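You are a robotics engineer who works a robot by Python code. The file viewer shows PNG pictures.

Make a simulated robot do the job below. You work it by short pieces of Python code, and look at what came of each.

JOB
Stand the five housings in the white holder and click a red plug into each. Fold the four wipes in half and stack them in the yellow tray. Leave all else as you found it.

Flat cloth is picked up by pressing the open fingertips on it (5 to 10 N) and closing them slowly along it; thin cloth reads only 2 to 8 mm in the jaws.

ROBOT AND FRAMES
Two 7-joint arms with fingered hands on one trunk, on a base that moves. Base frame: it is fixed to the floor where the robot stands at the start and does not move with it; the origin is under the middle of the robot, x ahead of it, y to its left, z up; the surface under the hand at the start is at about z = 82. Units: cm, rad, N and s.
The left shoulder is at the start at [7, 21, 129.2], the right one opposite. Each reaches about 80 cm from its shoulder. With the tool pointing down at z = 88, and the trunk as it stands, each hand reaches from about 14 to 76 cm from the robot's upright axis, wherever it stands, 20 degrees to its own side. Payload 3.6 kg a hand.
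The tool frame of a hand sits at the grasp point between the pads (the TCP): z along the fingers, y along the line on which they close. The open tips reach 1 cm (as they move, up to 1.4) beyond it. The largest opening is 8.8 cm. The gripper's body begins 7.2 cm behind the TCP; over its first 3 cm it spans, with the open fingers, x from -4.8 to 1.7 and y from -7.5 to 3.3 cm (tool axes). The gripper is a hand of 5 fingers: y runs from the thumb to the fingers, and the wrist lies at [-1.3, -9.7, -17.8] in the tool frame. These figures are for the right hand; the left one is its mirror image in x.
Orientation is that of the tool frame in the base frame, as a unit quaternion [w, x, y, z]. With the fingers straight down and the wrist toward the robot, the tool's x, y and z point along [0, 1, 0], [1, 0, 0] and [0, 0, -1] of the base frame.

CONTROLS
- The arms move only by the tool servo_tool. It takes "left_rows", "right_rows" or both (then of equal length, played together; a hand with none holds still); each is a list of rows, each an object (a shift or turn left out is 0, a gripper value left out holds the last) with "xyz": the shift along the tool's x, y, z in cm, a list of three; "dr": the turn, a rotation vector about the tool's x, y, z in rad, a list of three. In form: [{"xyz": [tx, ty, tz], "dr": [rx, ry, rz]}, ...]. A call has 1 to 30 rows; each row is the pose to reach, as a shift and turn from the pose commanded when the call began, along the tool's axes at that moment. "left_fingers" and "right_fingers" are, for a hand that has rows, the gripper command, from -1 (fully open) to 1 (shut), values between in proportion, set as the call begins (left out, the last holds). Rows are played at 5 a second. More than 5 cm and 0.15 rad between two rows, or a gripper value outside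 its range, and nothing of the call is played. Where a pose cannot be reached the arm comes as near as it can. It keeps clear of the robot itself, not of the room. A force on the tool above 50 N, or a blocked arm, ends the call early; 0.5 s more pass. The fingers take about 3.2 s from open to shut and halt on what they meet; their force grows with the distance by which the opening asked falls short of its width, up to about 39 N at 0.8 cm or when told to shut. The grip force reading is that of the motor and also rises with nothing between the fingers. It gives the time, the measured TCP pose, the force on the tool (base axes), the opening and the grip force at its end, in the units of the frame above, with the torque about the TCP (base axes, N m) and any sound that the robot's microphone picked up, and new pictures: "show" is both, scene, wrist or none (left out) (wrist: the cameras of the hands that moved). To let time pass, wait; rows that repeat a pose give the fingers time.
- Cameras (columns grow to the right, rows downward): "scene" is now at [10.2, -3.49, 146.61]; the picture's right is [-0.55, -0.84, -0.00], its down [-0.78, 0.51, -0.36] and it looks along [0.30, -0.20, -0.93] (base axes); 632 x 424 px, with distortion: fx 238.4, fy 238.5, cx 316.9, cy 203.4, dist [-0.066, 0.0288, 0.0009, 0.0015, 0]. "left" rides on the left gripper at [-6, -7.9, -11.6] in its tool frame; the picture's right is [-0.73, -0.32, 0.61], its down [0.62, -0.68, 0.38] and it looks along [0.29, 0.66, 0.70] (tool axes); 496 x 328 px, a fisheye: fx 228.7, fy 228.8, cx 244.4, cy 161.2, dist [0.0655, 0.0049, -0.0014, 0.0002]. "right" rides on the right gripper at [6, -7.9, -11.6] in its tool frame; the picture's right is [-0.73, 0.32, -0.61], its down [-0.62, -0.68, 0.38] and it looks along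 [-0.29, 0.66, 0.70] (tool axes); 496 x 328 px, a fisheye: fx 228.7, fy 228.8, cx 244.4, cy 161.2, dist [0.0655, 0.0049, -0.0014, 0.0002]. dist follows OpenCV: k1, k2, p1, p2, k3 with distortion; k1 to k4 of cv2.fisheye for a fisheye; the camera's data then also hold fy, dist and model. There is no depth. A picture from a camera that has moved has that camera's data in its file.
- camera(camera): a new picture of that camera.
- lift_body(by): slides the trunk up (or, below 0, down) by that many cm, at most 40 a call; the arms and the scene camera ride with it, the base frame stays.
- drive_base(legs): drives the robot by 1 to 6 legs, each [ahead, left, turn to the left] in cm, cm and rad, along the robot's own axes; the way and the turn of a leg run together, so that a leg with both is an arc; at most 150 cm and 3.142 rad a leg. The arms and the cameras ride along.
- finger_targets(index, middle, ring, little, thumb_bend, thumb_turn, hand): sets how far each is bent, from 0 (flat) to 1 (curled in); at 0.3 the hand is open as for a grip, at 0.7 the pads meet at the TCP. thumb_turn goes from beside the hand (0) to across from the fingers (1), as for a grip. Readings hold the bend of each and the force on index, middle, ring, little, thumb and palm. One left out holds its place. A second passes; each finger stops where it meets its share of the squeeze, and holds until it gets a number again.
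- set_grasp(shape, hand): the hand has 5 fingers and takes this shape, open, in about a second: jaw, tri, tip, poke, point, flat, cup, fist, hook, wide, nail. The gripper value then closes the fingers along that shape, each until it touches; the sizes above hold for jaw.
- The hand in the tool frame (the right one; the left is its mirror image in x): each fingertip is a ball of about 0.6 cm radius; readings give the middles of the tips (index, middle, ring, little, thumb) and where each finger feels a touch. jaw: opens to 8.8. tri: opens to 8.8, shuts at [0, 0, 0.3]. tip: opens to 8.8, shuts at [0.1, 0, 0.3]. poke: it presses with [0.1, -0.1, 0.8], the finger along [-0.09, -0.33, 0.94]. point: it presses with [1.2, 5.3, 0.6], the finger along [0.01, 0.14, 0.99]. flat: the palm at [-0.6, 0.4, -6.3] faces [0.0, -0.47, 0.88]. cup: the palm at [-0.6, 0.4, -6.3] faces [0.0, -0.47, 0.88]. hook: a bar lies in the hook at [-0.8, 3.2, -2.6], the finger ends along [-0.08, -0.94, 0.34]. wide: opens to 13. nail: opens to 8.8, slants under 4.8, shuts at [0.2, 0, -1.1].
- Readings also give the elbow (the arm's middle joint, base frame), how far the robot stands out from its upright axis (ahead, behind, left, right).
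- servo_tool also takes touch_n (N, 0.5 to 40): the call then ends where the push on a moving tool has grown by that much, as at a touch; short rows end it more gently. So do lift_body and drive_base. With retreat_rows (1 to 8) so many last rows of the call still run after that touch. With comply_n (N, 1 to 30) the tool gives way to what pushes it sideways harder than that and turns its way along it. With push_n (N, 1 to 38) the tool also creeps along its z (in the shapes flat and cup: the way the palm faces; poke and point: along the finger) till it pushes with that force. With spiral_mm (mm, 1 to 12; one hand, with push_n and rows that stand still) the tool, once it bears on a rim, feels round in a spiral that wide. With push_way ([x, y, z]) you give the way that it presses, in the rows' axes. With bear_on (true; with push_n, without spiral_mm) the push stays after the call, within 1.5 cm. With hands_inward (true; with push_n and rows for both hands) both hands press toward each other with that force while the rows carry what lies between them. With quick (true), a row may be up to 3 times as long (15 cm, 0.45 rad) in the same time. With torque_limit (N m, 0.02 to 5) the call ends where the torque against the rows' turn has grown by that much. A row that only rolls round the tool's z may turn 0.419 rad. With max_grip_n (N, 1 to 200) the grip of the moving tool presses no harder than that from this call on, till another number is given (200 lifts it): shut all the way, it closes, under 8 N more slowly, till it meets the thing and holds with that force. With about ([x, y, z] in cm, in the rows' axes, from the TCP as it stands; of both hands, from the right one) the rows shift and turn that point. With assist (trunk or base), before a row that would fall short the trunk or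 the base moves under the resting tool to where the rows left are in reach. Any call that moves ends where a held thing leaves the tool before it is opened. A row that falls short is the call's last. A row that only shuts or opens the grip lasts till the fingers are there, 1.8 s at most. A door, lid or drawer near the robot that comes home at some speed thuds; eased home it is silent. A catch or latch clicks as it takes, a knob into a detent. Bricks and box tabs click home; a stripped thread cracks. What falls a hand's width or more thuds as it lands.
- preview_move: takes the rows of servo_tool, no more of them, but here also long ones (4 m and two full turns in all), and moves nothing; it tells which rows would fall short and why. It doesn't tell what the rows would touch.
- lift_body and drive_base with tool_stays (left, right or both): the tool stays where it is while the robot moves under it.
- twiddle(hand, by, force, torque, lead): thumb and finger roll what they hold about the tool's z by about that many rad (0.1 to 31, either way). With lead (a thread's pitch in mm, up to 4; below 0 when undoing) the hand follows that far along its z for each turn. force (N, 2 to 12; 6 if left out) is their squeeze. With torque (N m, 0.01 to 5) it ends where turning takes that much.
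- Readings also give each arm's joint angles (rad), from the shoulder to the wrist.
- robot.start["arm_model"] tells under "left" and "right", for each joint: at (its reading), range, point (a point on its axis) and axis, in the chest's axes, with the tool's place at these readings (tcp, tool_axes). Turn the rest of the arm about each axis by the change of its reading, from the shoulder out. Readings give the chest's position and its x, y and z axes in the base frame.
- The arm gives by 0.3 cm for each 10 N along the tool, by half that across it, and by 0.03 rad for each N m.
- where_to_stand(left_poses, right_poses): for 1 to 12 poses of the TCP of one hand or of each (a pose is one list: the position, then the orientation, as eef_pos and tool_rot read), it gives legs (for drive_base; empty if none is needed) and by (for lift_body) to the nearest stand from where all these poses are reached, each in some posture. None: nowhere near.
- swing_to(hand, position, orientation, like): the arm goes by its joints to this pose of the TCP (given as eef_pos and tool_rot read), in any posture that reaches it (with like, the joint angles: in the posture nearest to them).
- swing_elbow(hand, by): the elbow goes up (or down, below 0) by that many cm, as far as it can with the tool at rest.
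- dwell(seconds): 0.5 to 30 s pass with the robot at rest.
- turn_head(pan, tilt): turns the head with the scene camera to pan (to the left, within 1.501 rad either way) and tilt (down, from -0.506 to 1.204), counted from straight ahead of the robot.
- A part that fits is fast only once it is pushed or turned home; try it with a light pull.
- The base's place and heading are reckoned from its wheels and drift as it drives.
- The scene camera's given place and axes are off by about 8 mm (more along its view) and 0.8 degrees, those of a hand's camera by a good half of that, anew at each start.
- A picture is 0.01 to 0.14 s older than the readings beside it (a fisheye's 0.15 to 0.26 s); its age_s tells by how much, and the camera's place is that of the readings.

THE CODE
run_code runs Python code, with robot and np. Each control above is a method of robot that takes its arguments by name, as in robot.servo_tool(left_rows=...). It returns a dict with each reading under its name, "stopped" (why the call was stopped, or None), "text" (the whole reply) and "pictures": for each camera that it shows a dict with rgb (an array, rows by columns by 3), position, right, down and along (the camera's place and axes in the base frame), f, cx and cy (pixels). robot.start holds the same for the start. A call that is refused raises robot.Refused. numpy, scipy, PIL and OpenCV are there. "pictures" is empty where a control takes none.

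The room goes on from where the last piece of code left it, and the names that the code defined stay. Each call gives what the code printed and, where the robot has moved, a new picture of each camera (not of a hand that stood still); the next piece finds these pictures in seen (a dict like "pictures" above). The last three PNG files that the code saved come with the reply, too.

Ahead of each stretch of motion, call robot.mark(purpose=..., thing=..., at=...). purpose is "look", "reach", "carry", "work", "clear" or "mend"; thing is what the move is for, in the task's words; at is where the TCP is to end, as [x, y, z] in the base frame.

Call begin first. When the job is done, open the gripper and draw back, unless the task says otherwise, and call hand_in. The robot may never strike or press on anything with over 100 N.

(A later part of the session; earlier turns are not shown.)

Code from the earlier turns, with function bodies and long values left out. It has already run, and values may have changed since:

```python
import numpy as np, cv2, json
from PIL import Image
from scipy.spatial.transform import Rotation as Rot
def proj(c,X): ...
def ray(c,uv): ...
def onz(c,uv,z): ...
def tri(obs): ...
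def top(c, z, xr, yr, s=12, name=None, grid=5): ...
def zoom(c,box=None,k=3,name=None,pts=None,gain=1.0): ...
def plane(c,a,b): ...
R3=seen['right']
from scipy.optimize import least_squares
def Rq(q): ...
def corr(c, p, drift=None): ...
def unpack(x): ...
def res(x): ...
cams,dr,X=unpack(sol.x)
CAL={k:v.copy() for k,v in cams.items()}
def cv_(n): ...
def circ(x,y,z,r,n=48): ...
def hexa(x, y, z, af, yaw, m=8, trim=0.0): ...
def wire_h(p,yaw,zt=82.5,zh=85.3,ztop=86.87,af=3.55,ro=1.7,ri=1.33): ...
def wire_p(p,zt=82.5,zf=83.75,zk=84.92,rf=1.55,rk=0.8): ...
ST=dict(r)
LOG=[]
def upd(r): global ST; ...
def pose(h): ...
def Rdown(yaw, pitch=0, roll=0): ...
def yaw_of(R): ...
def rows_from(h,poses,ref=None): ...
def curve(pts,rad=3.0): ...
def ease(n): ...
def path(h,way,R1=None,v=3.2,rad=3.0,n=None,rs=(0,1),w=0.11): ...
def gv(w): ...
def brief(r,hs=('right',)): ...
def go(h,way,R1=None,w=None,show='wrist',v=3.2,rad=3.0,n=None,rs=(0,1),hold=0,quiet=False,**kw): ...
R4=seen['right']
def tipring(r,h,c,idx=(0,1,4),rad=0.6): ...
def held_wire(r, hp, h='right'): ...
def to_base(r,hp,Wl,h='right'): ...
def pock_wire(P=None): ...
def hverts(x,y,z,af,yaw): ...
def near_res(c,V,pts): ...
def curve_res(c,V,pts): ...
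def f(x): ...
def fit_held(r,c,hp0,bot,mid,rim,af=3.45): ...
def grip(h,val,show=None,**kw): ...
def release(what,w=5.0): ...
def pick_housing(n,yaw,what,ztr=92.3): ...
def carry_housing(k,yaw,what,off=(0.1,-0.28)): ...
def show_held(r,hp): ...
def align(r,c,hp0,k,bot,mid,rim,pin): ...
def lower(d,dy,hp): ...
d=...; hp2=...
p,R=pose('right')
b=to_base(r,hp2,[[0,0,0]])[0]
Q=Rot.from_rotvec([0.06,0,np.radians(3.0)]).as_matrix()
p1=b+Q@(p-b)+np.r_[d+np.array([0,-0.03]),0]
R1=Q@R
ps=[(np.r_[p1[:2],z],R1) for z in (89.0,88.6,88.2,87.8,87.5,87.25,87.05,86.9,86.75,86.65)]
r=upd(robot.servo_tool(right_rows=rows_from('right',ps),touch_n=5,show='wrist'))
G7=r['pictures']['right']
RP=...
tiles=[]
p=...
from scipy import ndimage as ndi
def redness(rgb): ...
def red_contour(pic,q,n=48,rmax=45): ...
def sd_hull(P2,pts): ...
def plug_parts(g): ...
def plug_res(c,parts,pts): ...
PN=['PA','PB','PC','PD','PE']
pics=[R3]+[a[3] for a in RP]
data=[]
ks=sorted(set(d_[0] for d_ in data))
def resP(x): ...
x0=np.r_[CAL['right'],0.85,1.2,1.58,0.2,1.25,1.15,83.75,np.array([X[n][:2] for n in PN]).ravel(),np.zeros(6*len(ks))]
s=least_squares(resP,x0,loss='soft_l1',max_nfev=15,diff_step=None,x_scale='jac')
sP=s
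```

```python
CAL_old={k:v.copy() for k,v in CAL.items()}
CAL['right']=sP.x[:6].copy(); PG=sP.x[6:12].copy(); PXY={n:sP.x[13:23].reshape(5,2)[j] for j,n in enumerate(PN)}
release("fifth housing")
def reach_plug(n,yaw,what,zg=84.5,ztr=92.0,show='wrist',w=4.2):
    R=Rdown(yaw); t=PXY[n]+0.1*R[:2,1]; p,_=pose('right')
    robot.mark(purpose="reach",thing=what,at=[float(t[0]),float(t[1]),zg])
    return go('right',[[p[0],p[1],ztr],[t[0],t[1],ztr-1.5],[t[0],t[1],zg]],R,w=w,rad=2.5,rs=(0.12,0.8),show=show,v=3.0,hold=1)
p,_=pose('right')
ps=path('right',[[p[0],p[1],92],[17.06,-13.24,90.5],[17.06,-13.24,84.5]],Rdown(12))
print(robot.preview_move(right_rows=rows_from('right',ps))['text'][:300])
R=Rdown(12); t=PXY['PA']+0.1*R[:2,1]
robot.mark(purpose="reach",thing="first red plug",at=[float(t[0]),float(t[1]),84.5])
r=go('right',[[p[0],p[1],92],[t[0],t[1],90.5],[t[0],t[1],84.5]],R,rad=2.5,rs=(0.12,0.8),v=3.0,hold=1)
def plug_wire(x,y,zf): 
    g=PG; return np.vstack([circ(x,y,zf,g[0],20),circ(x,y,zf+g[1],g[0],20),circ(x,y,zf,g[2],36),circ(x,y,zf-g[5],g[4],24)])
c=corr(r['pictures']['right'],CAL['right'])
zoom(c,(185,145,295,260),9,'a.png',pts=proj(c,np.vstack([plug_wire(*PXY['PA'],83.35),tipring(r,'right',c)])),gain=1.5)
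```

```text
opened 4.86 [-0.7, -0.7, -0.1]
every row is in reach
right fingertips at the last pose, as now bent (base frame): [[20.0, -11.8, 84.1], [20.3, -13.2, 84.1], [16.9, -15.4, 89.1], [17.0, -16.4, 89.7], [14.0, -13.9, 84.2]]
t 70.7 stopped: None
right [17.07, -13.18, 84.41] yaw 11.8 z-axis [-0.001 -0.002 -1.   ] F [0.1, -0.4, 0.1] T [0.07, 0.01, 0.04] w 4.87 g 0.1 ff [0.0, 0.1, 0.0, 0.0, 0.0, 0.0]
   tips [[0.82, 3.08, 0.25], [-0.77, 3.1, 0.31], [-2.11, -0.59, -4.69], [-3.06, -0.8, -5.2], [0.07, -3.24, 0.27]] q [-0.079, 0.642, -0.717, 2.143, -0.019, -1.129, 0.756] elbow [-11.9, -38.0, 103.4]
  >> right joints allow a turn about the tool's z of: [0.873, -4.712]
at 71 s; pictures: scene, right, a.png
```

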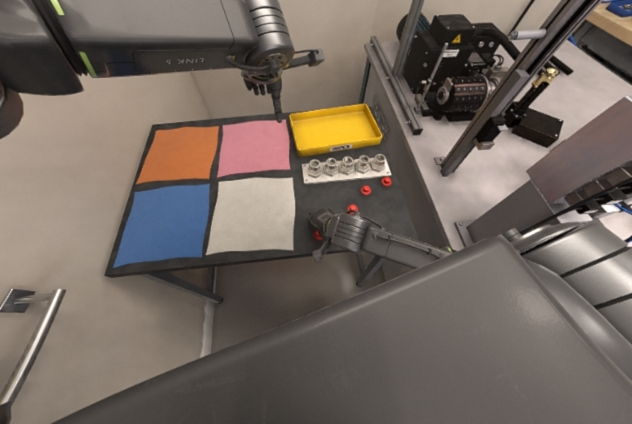

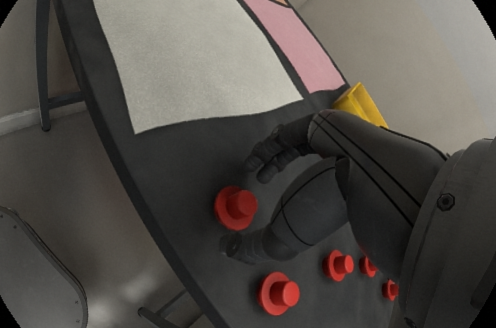

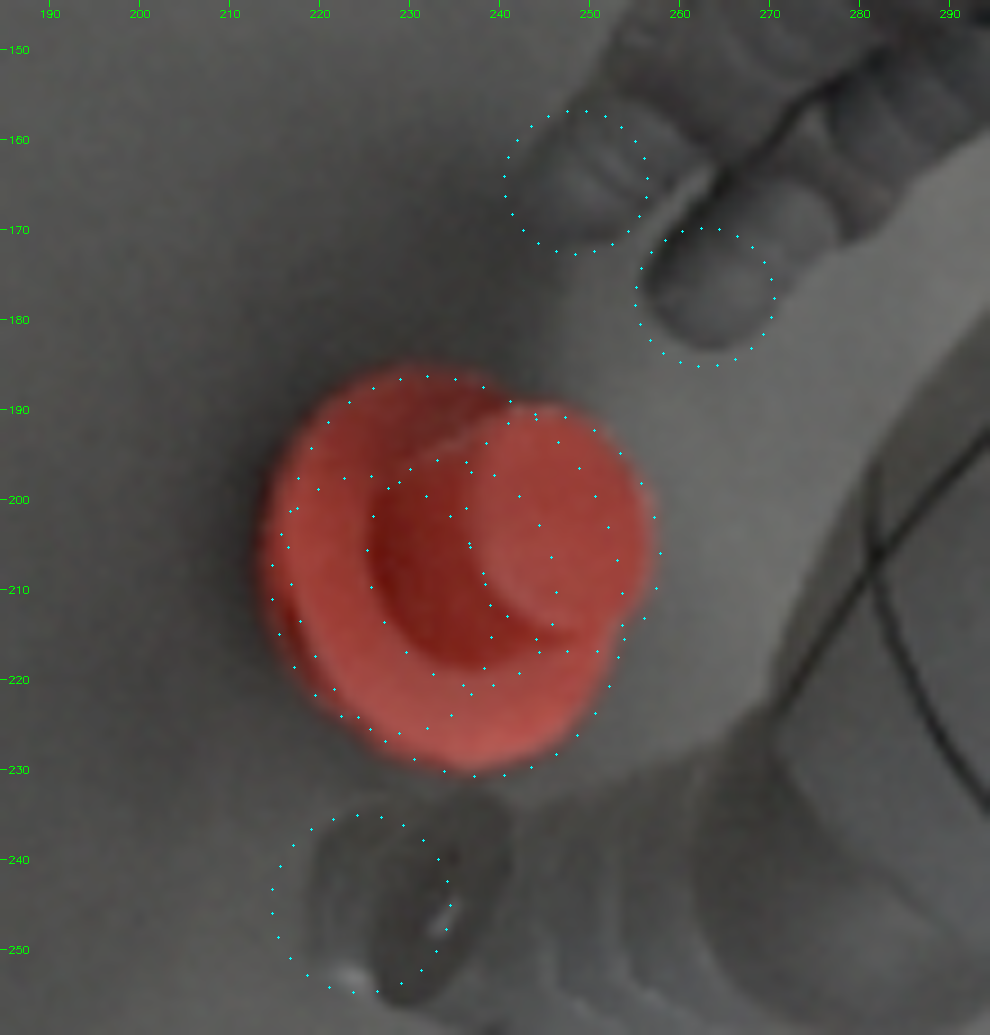

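```python
r=upd(robot.servo_tool(right_rows=[{'xyz':[0,0,0.1]},{'xyz':[0,0,0.1]}],right_fingers=1.0,max_grip_n=16))
r=grip('right',1.0,show='wrist'); brief(r)
GP1=r
HXY=[np.array(q) for q in ([38.45,-20.05],[37.1,-25.2],[35.82,-30.42],[34.52,-35.68],[33.25,-40.95])]
def carry_plug(k,yaw,what,off=(0,-0.15),zh=90.5):
    R=Rdown(yaw); t=HXY[k]-off[0]*R[:2,0]-off[1]*R[:2,1]; p,_=pose('right')
    robot.mark(purpose="carry",thing=what,at=[float(t[0]),float(t[1]),88.6])
    return go('right',[[p[0],p[1],91.0],[t[0],t[1],93.0],[t[0],t[1],zh]],R,rad=2.2,rs=(0.2,0.85),hold=1,v=2.8)
zoom(r['pictures']['right'],(185,145,295,260),6,'c.png',gain=1.5)
if r['right_grasp_force']>5 and r['right_gripper_width']>0.4:
    r=carry_plug(0,5,"first red plug to its housing")
    c=corr(r['pictures']['right'],CAL['right'])
    zoom(c,(175,155,290,260),9,'a.png',pts=proj(c,np.vstack([circ(*HXY[0],87.4,1.7),circ(*HXY[0],87.4,1.33)])),gain=1.4)
```

```text
t 73.7 stopped: None
right [17.08, -13.21, 84.37] yaw 11.9 z-axis [-0.001 -0.002 -1.   ] F [-0.1, 0.1, 0.6] T [0.07, 0.0, 0.01] w 0.82 g 16.3 ff [7.7, 6.0, 0.0, 0.1, 14.9, 0.0]
   tips [[0.57, 0.76, 0.35], [-0.96, 0.76, 0.32], [-2.02, -0.51, -5.33], [-3.02, -0.57, -5.8], [0.02, -1.42, 0.16]] q [-0.079, 0.642, -0.716, 2.142, -0.019, -1.127, 0.756] elbow [-12.0, -38.0, 103.4]
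  >> right joints allow a turn about the tool's z of: [0.873, -4.712]
t 77.2 stopped: None
right [38.58, -20.01, 90.53] yaw 4.9 z-axis [ 0.003  0.    -1.   ] F [-0.1, 0.2, 0.6] T [-0.03, 0.02, -0.01] w 0.79 g 16.2 ff [6.8, 7.1, 0.0, 0.1, 14.9, 0.0]
   tips [[0.63, 0.66, 0.35], [-0.96, 0.76, 0.32], [-2.08, -0.4, -5.46], [-3.07, -0.55, -5.87], [-0.11, -1.51, 0.23]] q [0.471, 0.517, -0.574, 1.604, 0.393, -1.148, 0.471] elbow [2.5, -34.9, 105.79]
  >> right joints allow a turn about the tool's z of: [0.524, -1.745]
at 77 s; pictures: scene, right, c.png, a.png
```

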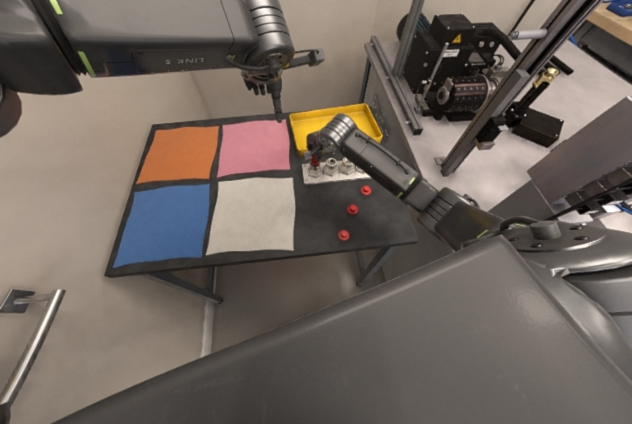

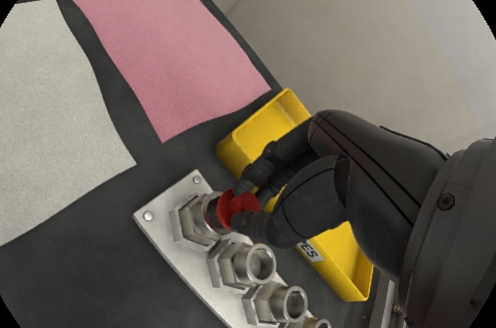

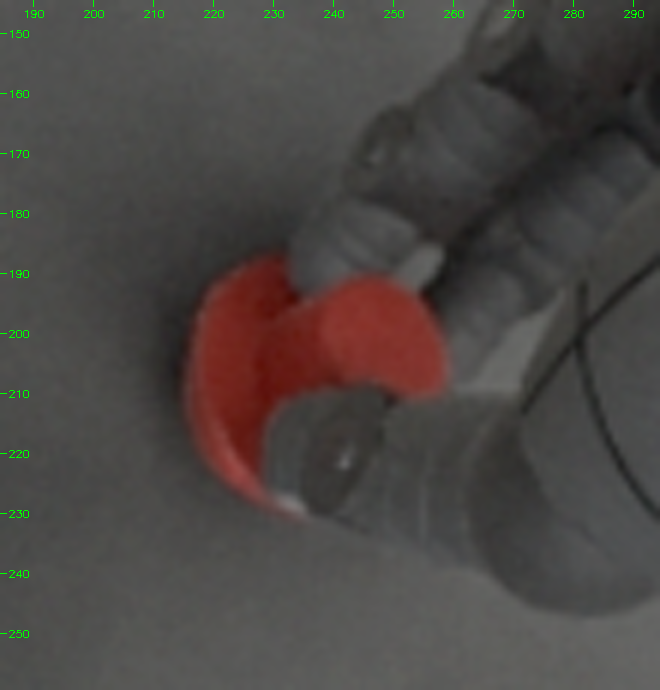

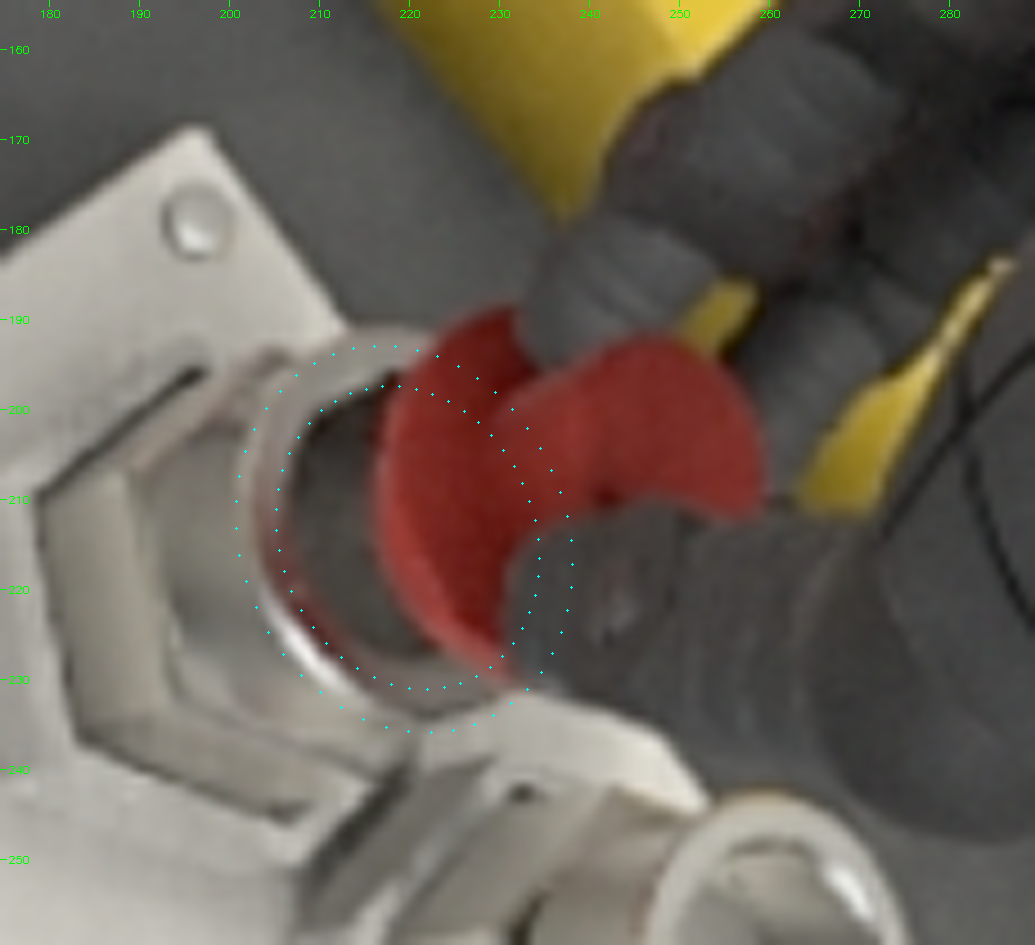

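```python
ZH=87.4
def plug_base(r,x,Wl): return to_base(r,np.r_[x[:3],0,x[3:5]],Wl)
def fit_plug(r,c,ct,zf,sig=0.05):
    parts=plug_parts(PG)
    def g(x): return np.r_[plug_res(c,[plug_base(r,x,P_) for P_ in parts],np.array(ct,float))/0.5,(x[2]-zf)/0.07,x[3]/sig,x[4]/sig]
    s=least_squares(g,[0,-0.25,zf,0,0],loss='soft_l1'); x=s.x
    b=plug_base(r,x,[[0,0,0],[0,0,-PG[5]],[0,0,1]]); print('plug',x,'rms',np.sqrt(np.mean(s.fun**2)),'bottom',b[1],'up',b[2]-b[0])
    return x,b[1],b[2]-b[0]
def fit_bore(c,k,outer,inner,z=None):
    z=ZH if z is None else z
    def g(x): return np.r_[curve_res(c,circ(x[0],x[1],z,x[2],300),outer),curve_res(c,circ(x[0],x[1],z,x[3],300),inner),(x[2]-1.7)/0.03,(x[3]-1.27)/0.03]
    s=least_squares(g,[*HXY[k],1.7,1.3]); print('bore',s.x,'rms',np.sqrt(np.mean(s.fun**2))); return s.x
xp,bot,up=fit_plug(r,c,[(230.5,188.5),(224,192),(218.3,199.5),(216,210),(218.3,219.5),(224,226.3),(231,231),(246,191.2),(253,194),(257.7,200),(259.5,208),(237,195)],1.02)
xb=fit_bore(c,0,[(202,206),(203,216),(207,226),(213,232),(222,235),(217,190.5),(208,193.7)],[(206,208),(208,218),(213,225),(220,227.7),(211,199),(217,195.8)])
zoom(c,(175,155,290,260),9,'a.png',pts=proj(c,np.vstack([circ(*xb[:2],ZH,xb[2]),circ(*xb[:2],ZH,xb[3]),plug_base(r,xp,plug_wire(0,0,0))])),gain=1.4)
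print('shift',xb[:2]-bot[:2])
```

```text
plug [-0.212 -0.21   1.023  0.073 -0.018] rms 2.85103324172832 bottom [ 38.314 -20.266  88.388] up [0.069 0.024 0.997]
bore [ 38.612 -20.006   1.713   1.279] rms 0.5105315934512362
shift [0.298 0.261]
at 77 s; pictures: a.png
```

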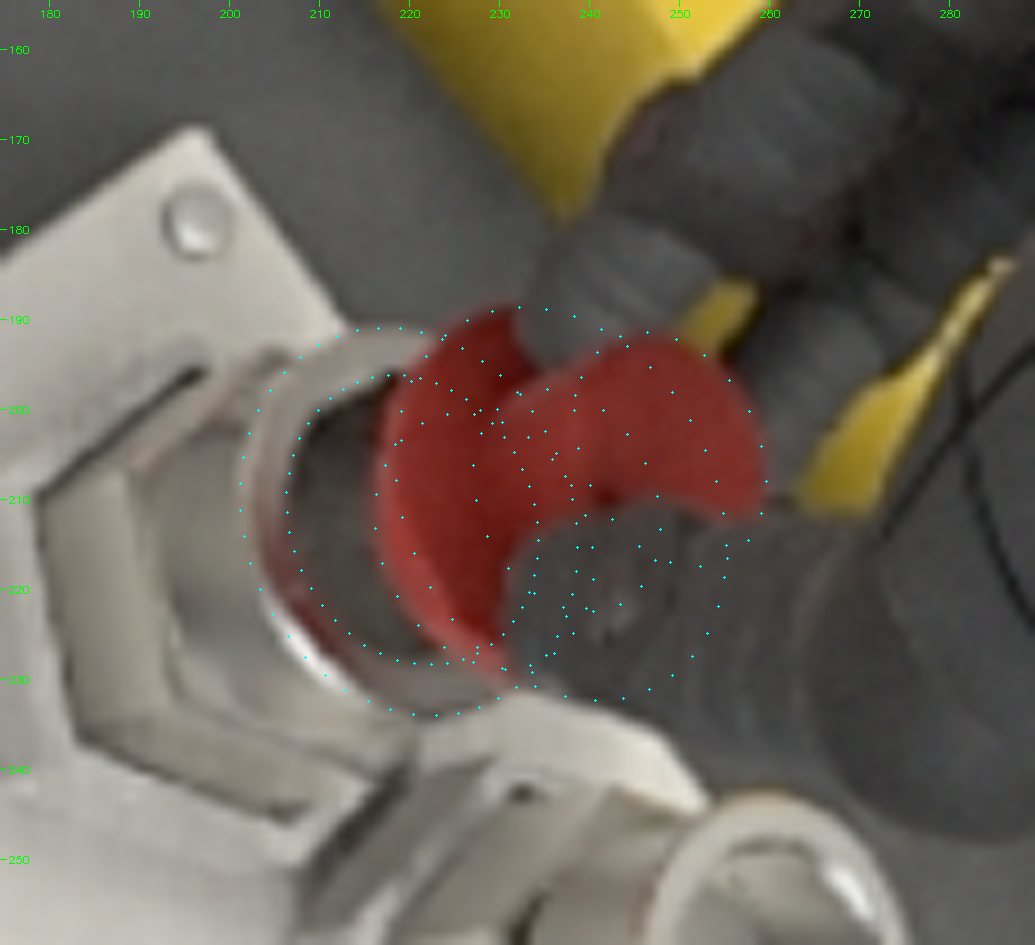

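```python
xp,bot,up=fit_plug(r,c,[(230.5,188.5),(224,192),(218.3,199.5),(216,210),(218.3,219.5),(224,226.3),(231,231),(246,191.2),(253,194),(257.7,200),(259.5,208)],1.02)
print('shift',xb[:2]-bot[:2])
def insert(bot,up,xb,frac=0.8,touch=6):
    p,R=pose('right'); w_=np.cross(up,[0,0,1])*frac; Q=Rot.from_rotvec(w_).as_matrix()
    p1=bot+Q@(p-bot)+np.r_[xb[:2]-bot[:2],0]; R1=Q@R
    z0=p[2]; ps=[(np.r_[p1[:2],z],R1) for z in (z0-0.2,z0-0.5,89.6,89.3,89.0,88.75,88.5,88.3,88.1)]
    r=upd(robot.servo_tool(right_rows=rows_from('right',ps),touch_n=touch,show='wrist')); brief(r); return r
r=insert(bot,up,xb)
c=corr(r['pictures']['right'],CAL['right'])
zoom(c,(175,155,290,260),9,'a.png',gain=1.4)
```

```text
plug [-0.201 -0.21   1.008  0.047 -0.014] rms 0.4992918687571579 bottom [ 38.342 -20.249  88.401] up [0.043 0.018 0.999]
shift [0.27  0.243]
t 78.9 stopped: stopped in row 6 (right hand): the force on the tool changed by as much as was asked; the commanded pose now lies on the row's line, as far along as the tool got
right [38.8, -19.81, 89.59] yaw 5.0 z-axis [ 0.036  0.013 -0.999] F [-0.5, -0.5, -0.6] T [0.02, -0.01, 0.01] w 0.72 g 16.3 ff [9.2, 9.5, 0.1, 0.0, 14.7, 0.0]
   tips [[0.7, 0.64, 0.21], [-0.68, 0.76, 0.37], [-2.08, -0.4, -5.46], [-3.07, -0.55, -5.87], [-0.29, -1.54, 0.2]] q [0.447, 0.51, -0.572, 1.588, 0.365, -1.086, 0.478] elbow [2.0, -34.7, 105.4]
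  >> right joints allow a turn about the tool's z of: [0.873, -1.745]
  >> stopped in row 6 (right hand): the force on the tool changed by as much as was asked; the commanded pose now lies on the row's line, as far along as the tool got
at 79 s; pictures: scene, right, a.png
```

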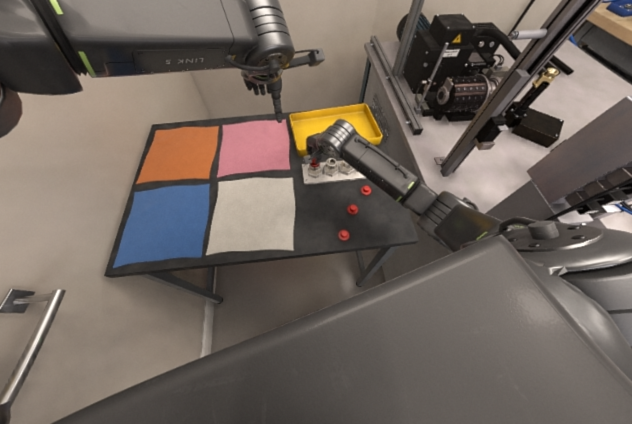

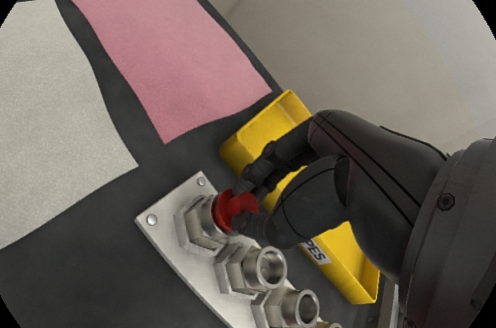

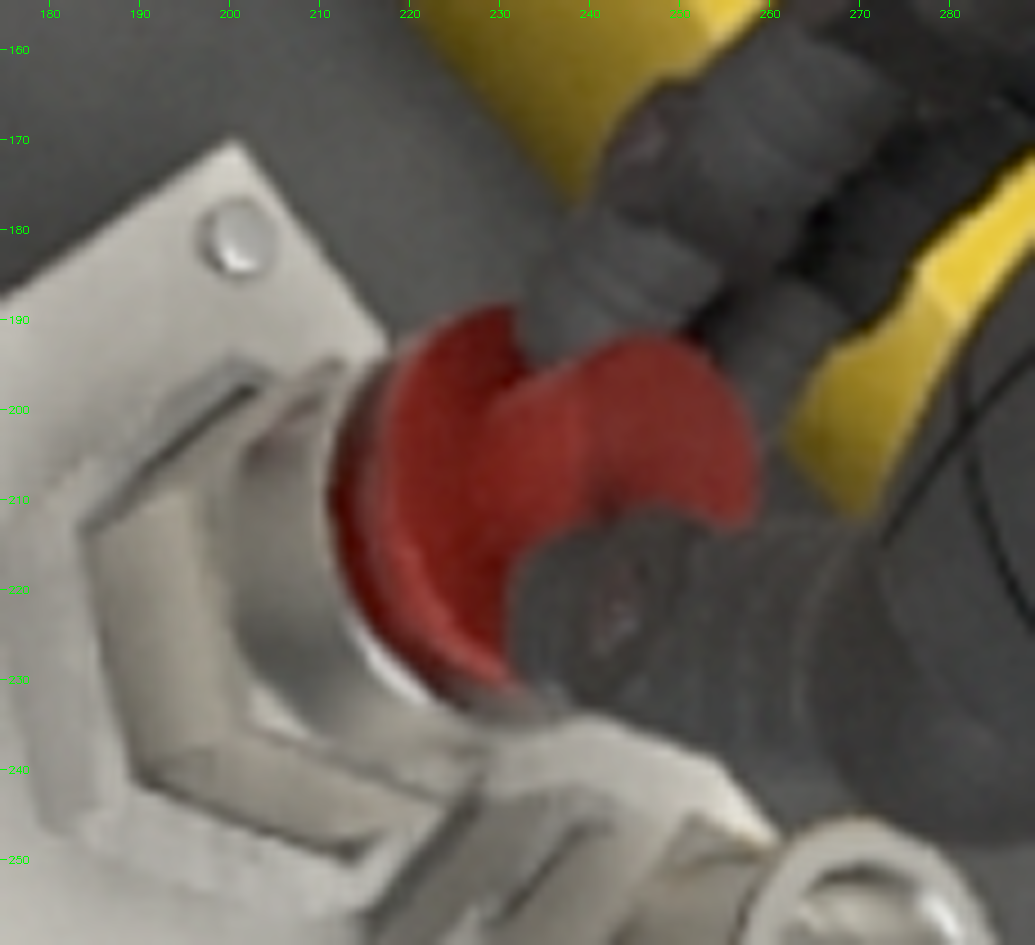

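```python
r2=robot.camera(camera='right'); c=corr(r2['pictures']['right'],CAL['right'])
xp,bot,up=fit_plug(ST,c,[(230.5,188.3),(223.5,191.8),(217.5,200),(215.3,210),(217.5,220),(223.5,227.5),(232,232),(246,191),(253,193.8),(257.3,200),(259,208)],1.02)
s=least_squares(lambda x:curve_res(c,circ(x[0],x[1],ZH,1.71,300),[(211,208),(212,217),(216,226),(221,232),(229,235.5),(213,199),(217,194)]),xb[:2]); print(s.x,s.fun)
zoom(c,(175,155,290,260),9,'a.png',pts=proj(c,np.vstack([circ(*s.x,ZH,1.71),circ(*s.x,ZH,1.28),plug_base(ST,xp,plug_wire(0,0,0))])),gain=1.4)
Lc=robot.camera(camera='left')['pictures']['left']
zoom(Lc,(340,140,496,300),6,'b.png')
# side view of a plug's shank
zoom(R4,(25,38,70,82),14,'c.png',gain=1.8)
```

```text
plug [-0.146 -0.268  0.968  0.076 -0.003] rms 0.772911460310816 bottom [ 38.537 -19.962  87.49 ] up [ 0.04  -0.004  0.999]
[ 38.827 -20.132] [-0.382 -0.408 -0.096  0.497  0.198  0.227  0.47 ]
at 79 s; pictures: a.png, b.png, c.png
```

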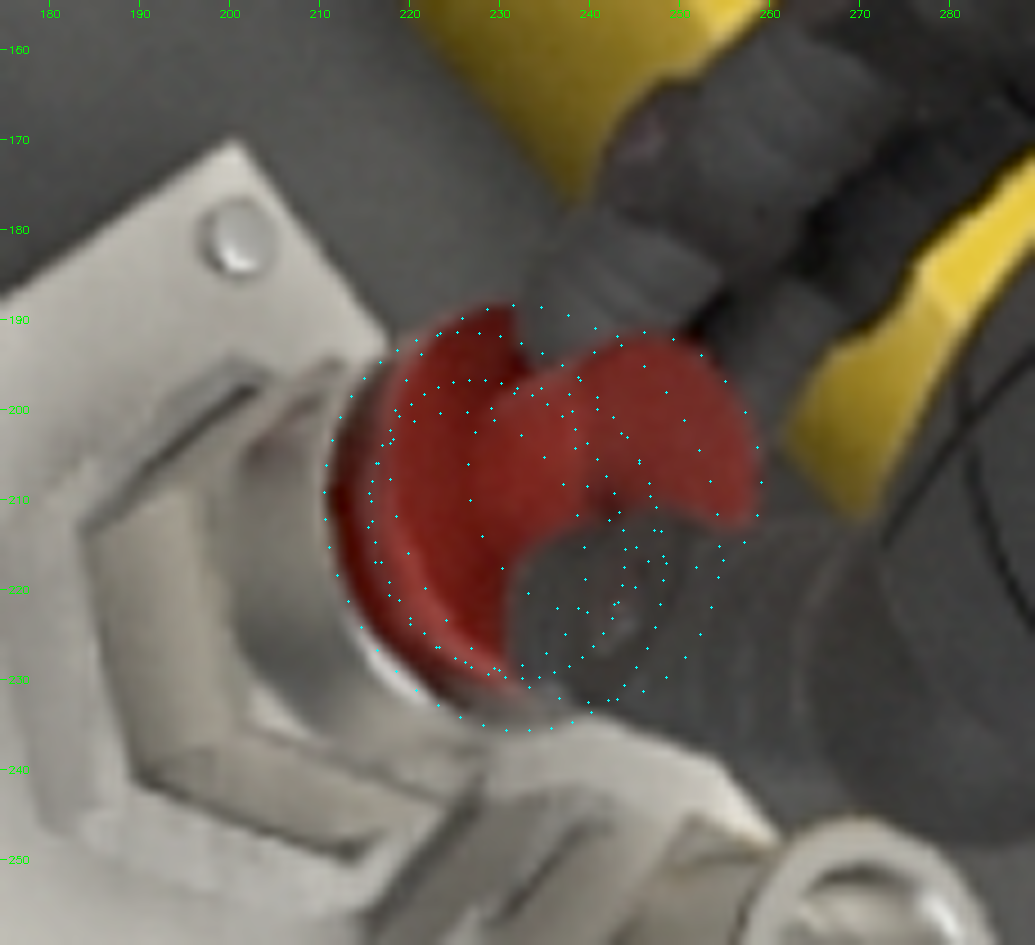

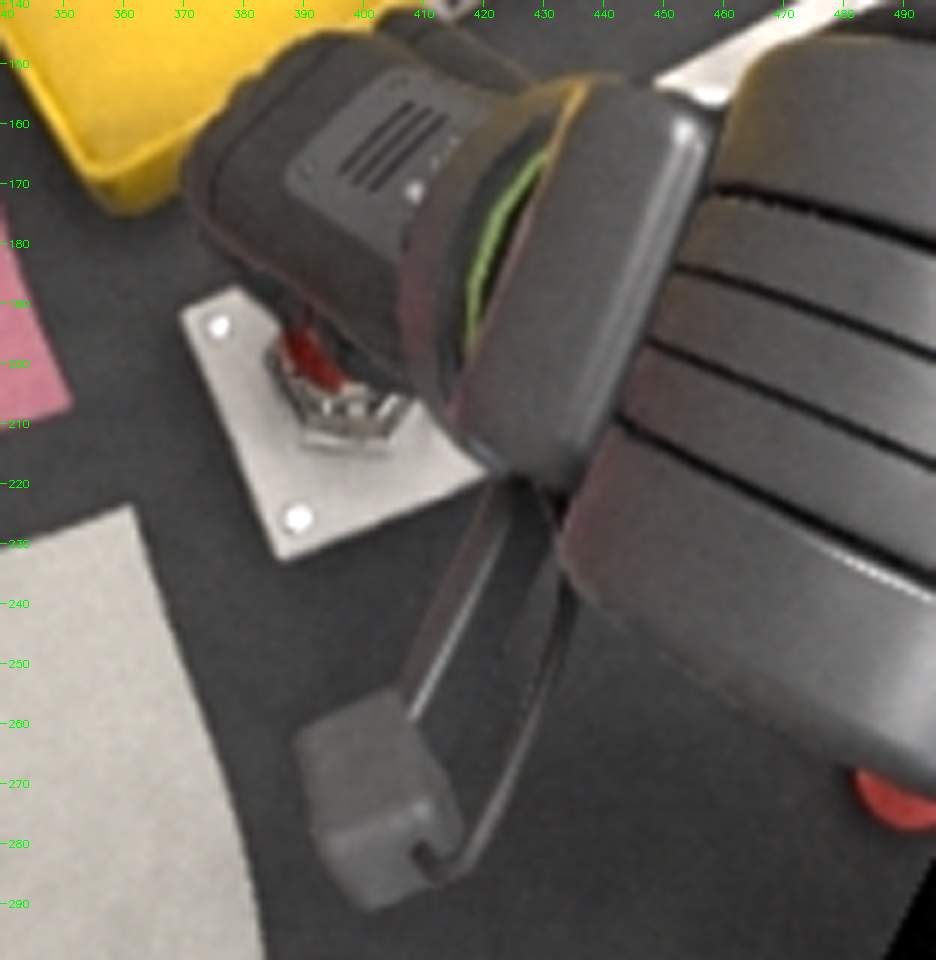

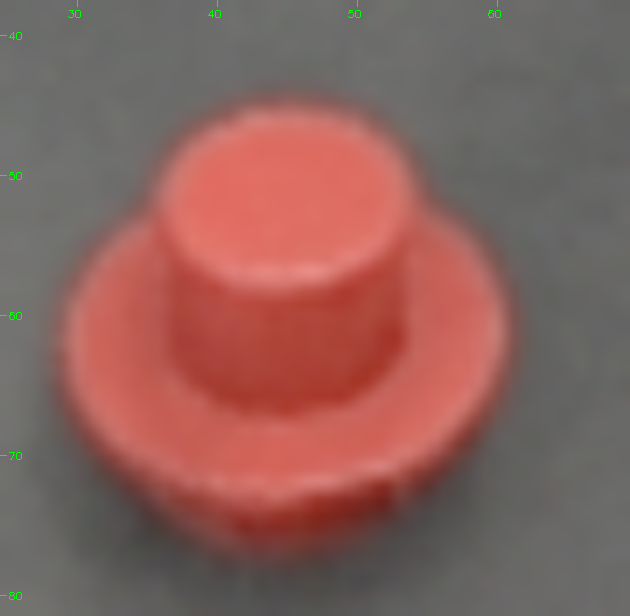

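```python
ZH=87.55
p,R=pose('right')
robot.mark(purpose="work",thing="first red plug, click it home",at=[float(p[0]),float(p[1]),88.6])
r=upd(robot.servo_tool(right_rows=[{},{}],push_n=30,spiral_mm=3,push_way=[float(v) for v in R.T@np.array([0,0,-1.])],show='wrist')); brief(r)
c=corr(r['pictures']['right'],CAL['right'])
zoom(c,(175,155,290,260),9,'a.png',gain=1.4)
```

```text
t 95.9 stopped: None
right [38.81, -19.78, 89.42] yaw 5.1 z-axis [ 0.035  0.011 -0.999] F [-2.8, -1.6, 7.9] T [-0.01, 0.05, 0.07] w 0.74 g 15.8 ff [9.3, 8.6, 0.0, 0.1, 22.6, 0.0]
   tips [[0.68, 0.72, 0.29], [-0.79, 0.65, 0.38], [-2.08, -0.4, -5.46], [-3.07, -0.55, -5.87], [-0.11, -1.48, 0.22]] q [0.445, 0.497, -0.564, 1.574, 0.361, -1.079, 0.464] elbow [2.0, -34.4, 105.3]
  >> right joints allow a turn about the tool's z of: [0.873, -1.745]
  >> the right tool went since the first touch: [0.02, 0.06, -0.04]
at 96 s; pictures: scene, a.png
```

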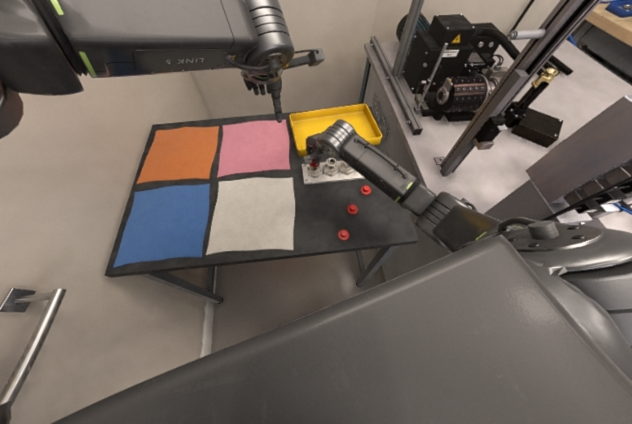

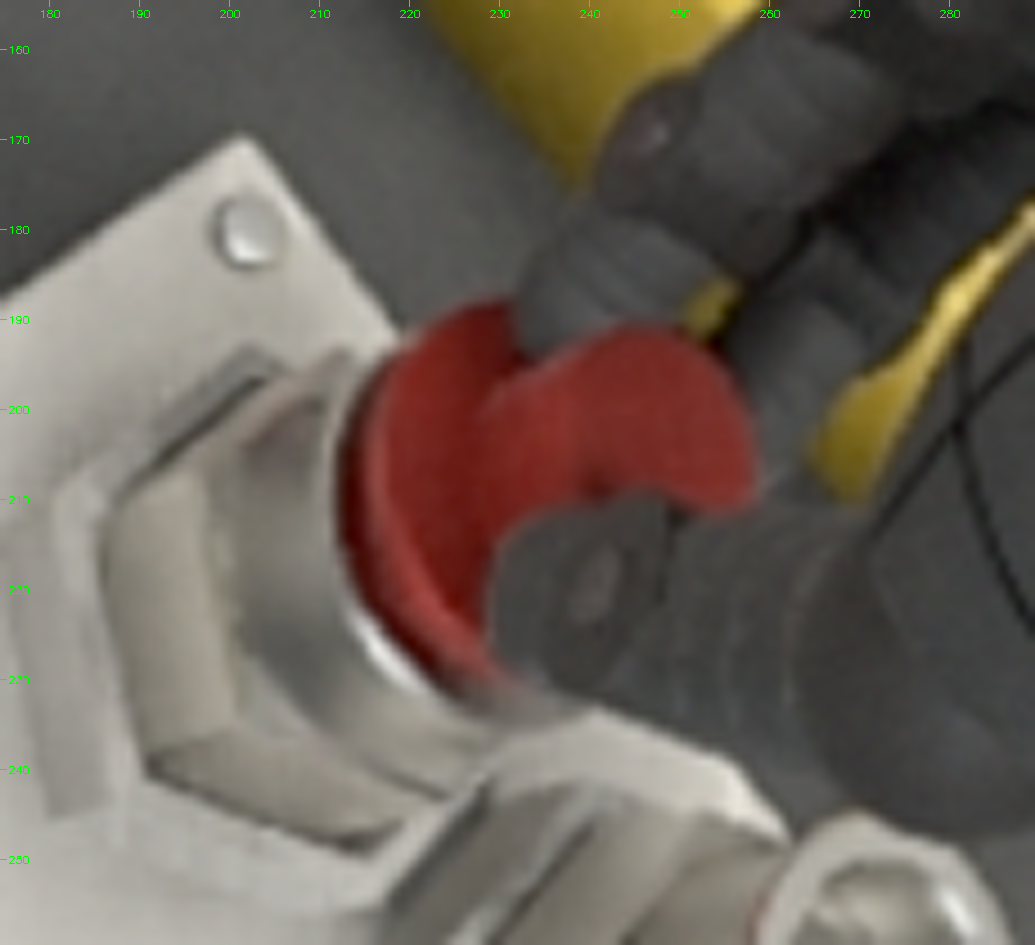

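```python
p,R=pose('right')
r=upd(robot.servo_tool(right_rows=[{}]*6,push_n=25,push_way=[float(v) for v in R.T@np.array([0,0,-1.])],show='wrist')); brief(r)
c=corr(r['pictures']['right'],CAL['right'])
zoom(c,(175,155,290,260),9,'a.png',gain=1.4)
```

```text
t 97.6 stopped: None
right [38.83, -19.72, 89.12] yaw 5.1 z-axis [ 0.045  0.013 -0.999] F [-4.9, -1.5, 24.0] T [0.01, 0.09, 0.02] w 0.86 g 16.5 ff [13.2, 11.2, 0.0, 0.0, 29.1, 0.0]
   tips [[0.65, 0.57, 0.32], [-0.91, 0.66, 0.19], [-2.08, -0.4, -5.46], [-3.07, -0.55, -5.87], [-0.19, -1.55, 0.24]] q [0.445, 0.49, -0.565, 1.553, 0.356, -1.058, 0.461] elbow [2.0, -34.2, 105.2]
  >> right joints allow a turn about the tool's z of: [0.698, -1.745]
at 98 s; pictures: scene, right, a.png
```

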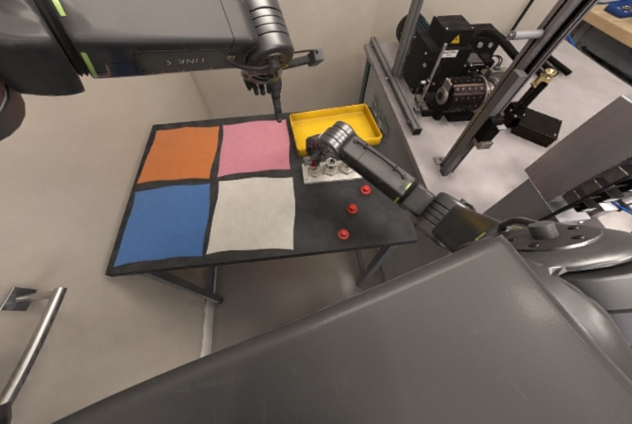

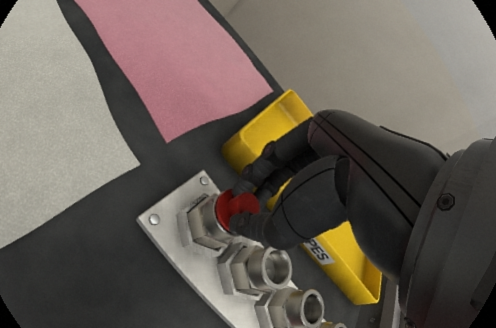

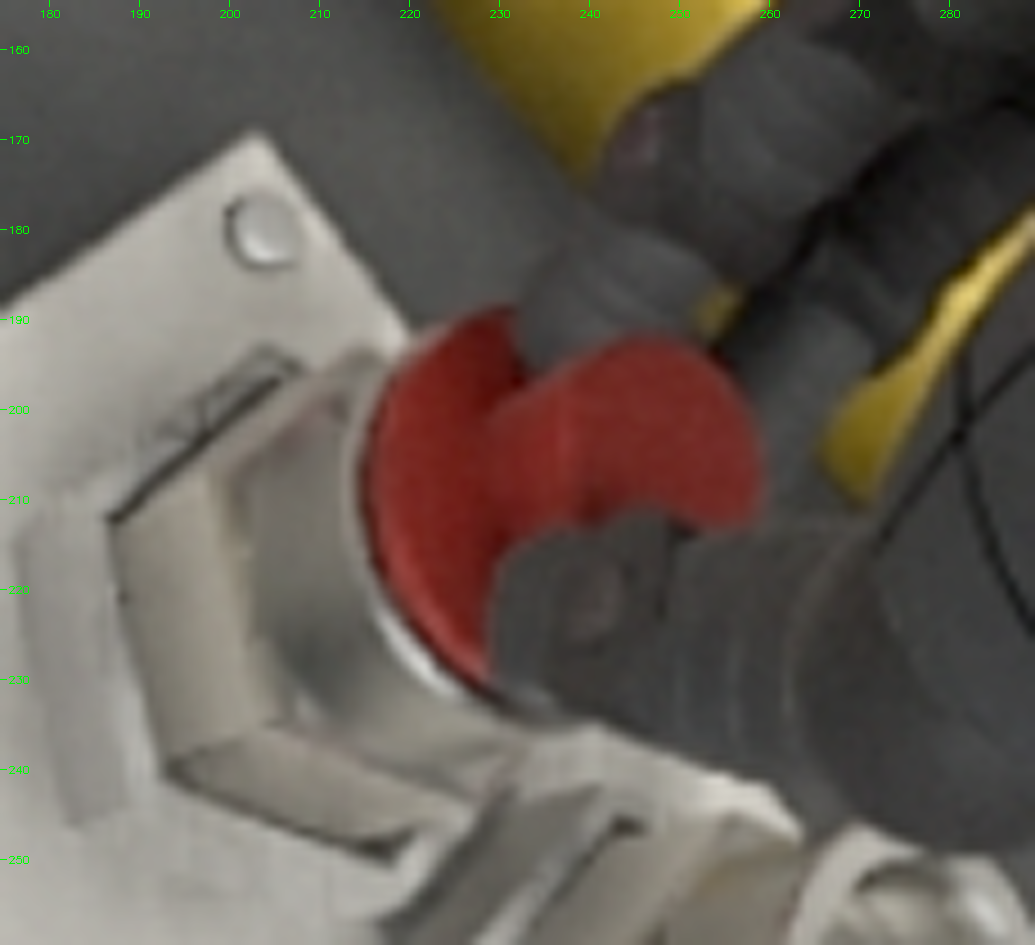

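```python
print([k for k in r.keys() if not k.startswith(('left_','right_'))]); print(r['text'][-400:])
p,R=pose('right')
if 'click' not in r['text']:
    r=upd(robot.servo_tool(right_rows=[{}]*5,push_n=37,push_way=[float(v) for v in R.T@np.array([0,0,-1.])],show='wrist')); brief(r)
    c=corr(r['pictures']['right'],CAL['right'])
    zoom(c,(175,155,290,260),9,'a.png',gain=1.4)
```

```text
['stopped', 'text', 'clock', "right joints allow a turn about the tool's z of", 'trunk travel left (down, up)', 'robot x, y, heading', 'stands out', 'chest position', 'chest axes', 'head pan, tilt', 'pictures']
, 0.356, -1.058, 0.461]
right_elbow: [2.0, -34.2, 105.2]
right joints allow a turn about the tool's z of: [0.698, -1.745]
trunk travel left (down, up): [-82.8, 11.2]
robot x, y, heading: [-19.16, -0.53, 0.002]
stands out: [62.0, 27.0, 27.0, 42.0]
chest position: [-19.35, -0.15, 129.2]
chest axes: [[1.0, 0.002, 0.0014], [-0.002, 1.0, 0.0001], [-0.0014, -0.0001, 1.0]]
head pan, tilt: [-0.353, 1.051]
t 98.7 stopped: None
right [38.82, -19.71, 88.77] yaw 5.0 z-axis [ 0.038  0.012 -0.999] F [-4.0, -2.9, 35.6] T [-0.05, 0.51, 0.01] w 0.86 g 16.2 ff [10.1, 11.5, 0.0, 0.0, 37.3, 0.1]
   tips [[0.65, 0.57, 0.32], [-0.88, 0.73, 0.35], [-2.08, -0.4, -5.46], [-3.07, -0.55, -5.87], [-0.19, -1.55, 0.24]] q [0.449, 0.483, -0.567, 1.532, 0.36, -1.051, 0.454] elbow [2.2, -34.0, 105.2]
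  >> right joints allow a turn about the tool's z of: [1.047, -1.745]
  >> heard: snap
at 99 s; pictures: scene, right, a.png
```

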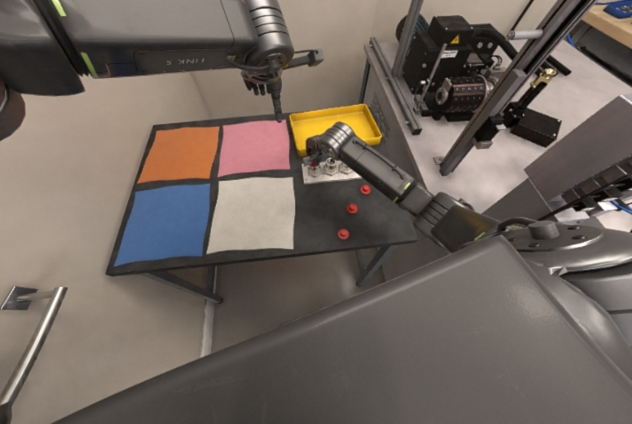

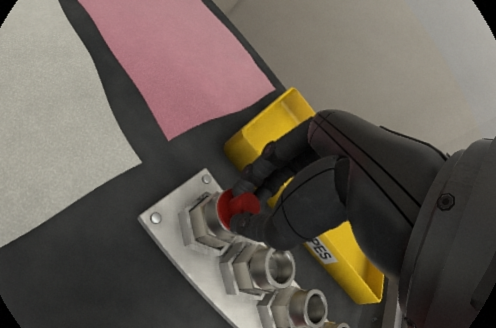

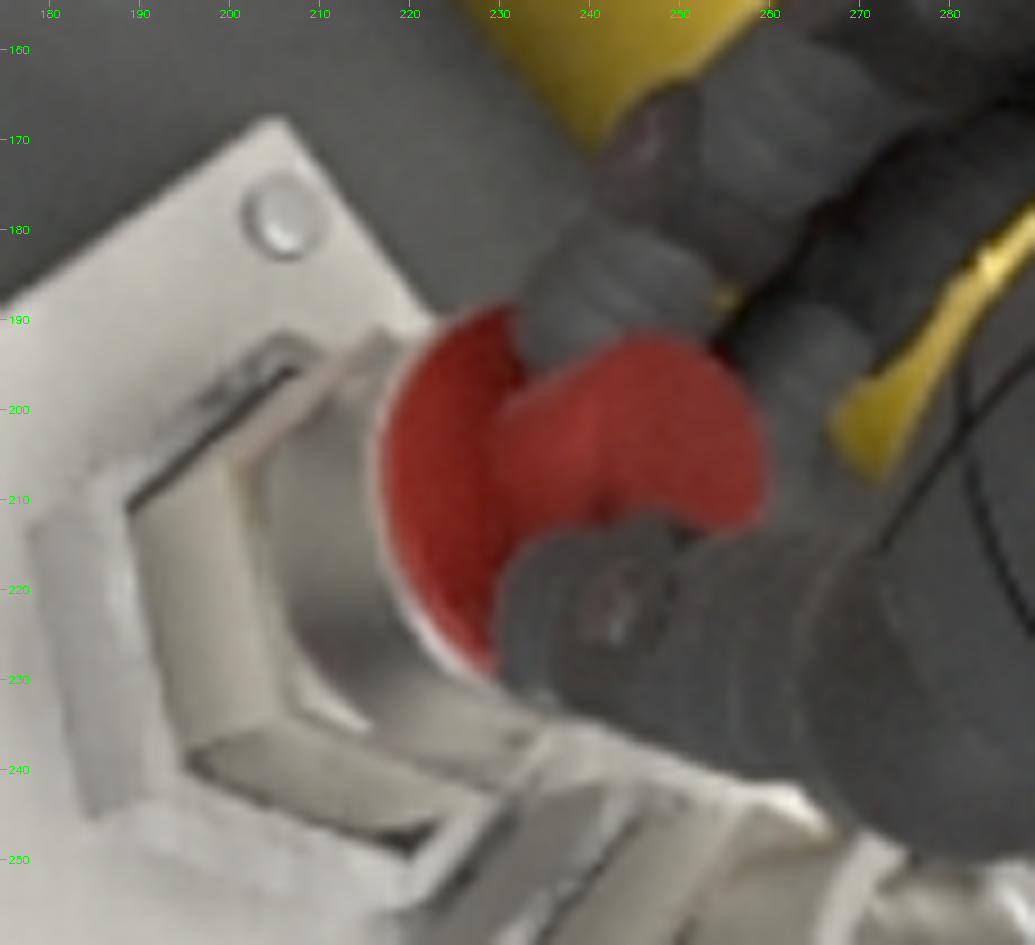

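```python
q=robot.preview_move(right_rows=[{}]); print(q['text'])
q=robot.camera(camera='right'); print(q['text'][:900]); 
p,R=pose('right'); print(np.array(ST['right_fingertips'])@R.T+p)
```

```text
every row is in reach
right fingertips at the last pose, as now bent (base frame): [[39.4, -19.0, 86.7], [39.7, -20.6, 86.7], [38.5, -22.0, 92.4], [38.4, -23.0, 92.8], [37.3, -20.1, 86.7]]
taken
[[ 39.342 -19.009  88.478]
 [ 39.637 -20.519  88.441]
 [ 38.399 -21.88   94.193]
 [ 38.321 -22.884  94.589]
 [ 37.303 -20.032  88.469]]
at 99 s; pictures: scene
```

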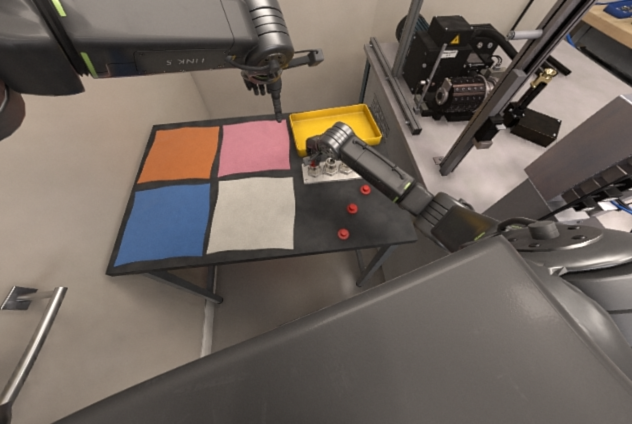

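```python
import re
def cmdpose(h):
    q=robot.preview_move(**{h+'_rows':[{}]}); m=re.search(h+r' fingertips at the last pose.*?(\[\[.*?\]\])',q['text'])
    T=np.array(json.loads(m.group(1))); p,R=pose(h)
    return p+(T-(np.array(ST[h+'_fingertips'])@R.T+p)).mean(0),R
def pullcheck():
    ref=cmdpose('right'); p,R=pose('right'); print('cmd',ref[0],'meas',p)
    xy=ref[0][:2]*0.5+p[:2]*0.5
    ps=[(np.r_[xy,z],R) for z in (ref[0][2]*0.6+p[2]*0.4,p[2]-0.3,p[2]+0.2,p[2]+0.5,p[2]+0.65,p[2]+0.65,p[2]+0.65)]
    r=upd(robot.servo_tool(right_rows=rows_from('right',ps,ref),show='wrist')); brief(r); return r,p[2]
r,zs=pullcheck()
zoom(r['pictures']['right'],(175,155,290,260),7,'a.png',gain=1.4)
```

```text
cmd [ 38.88  -19.785  86.996] meas [ 38.82 -19.71  88.77]
t 100.2 stopped: None
right [38.84, -19.73, 89.33] yaw 5.0 z-axis [ 0.035  0.011 -0.999] F [-0.1, -0.4, -3.1] T [0.03, -0.01, 0.02] w 0.76 g 16.2 ff [9.0, 8.7, 0.0, 0.0, 14.9, 0.1]
   tips [[0.68, 0.69, 0.31], [-0.88, 0.73, 0.35], [-2.08, -0.4, -5.46], [-3.07, -0.55, -5.87], [-0.2, -1.52, 0.16]] q [0.438, 0.497, -0.56, 1.583, 0.356, -1.082, 0.466] elbow [1.9, -34.4, 105.2]
  >> right joints allow a turn about the tool's z of: [0.873, -1.745]
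at 100 s; pictures: scene, right, left, a.png
```

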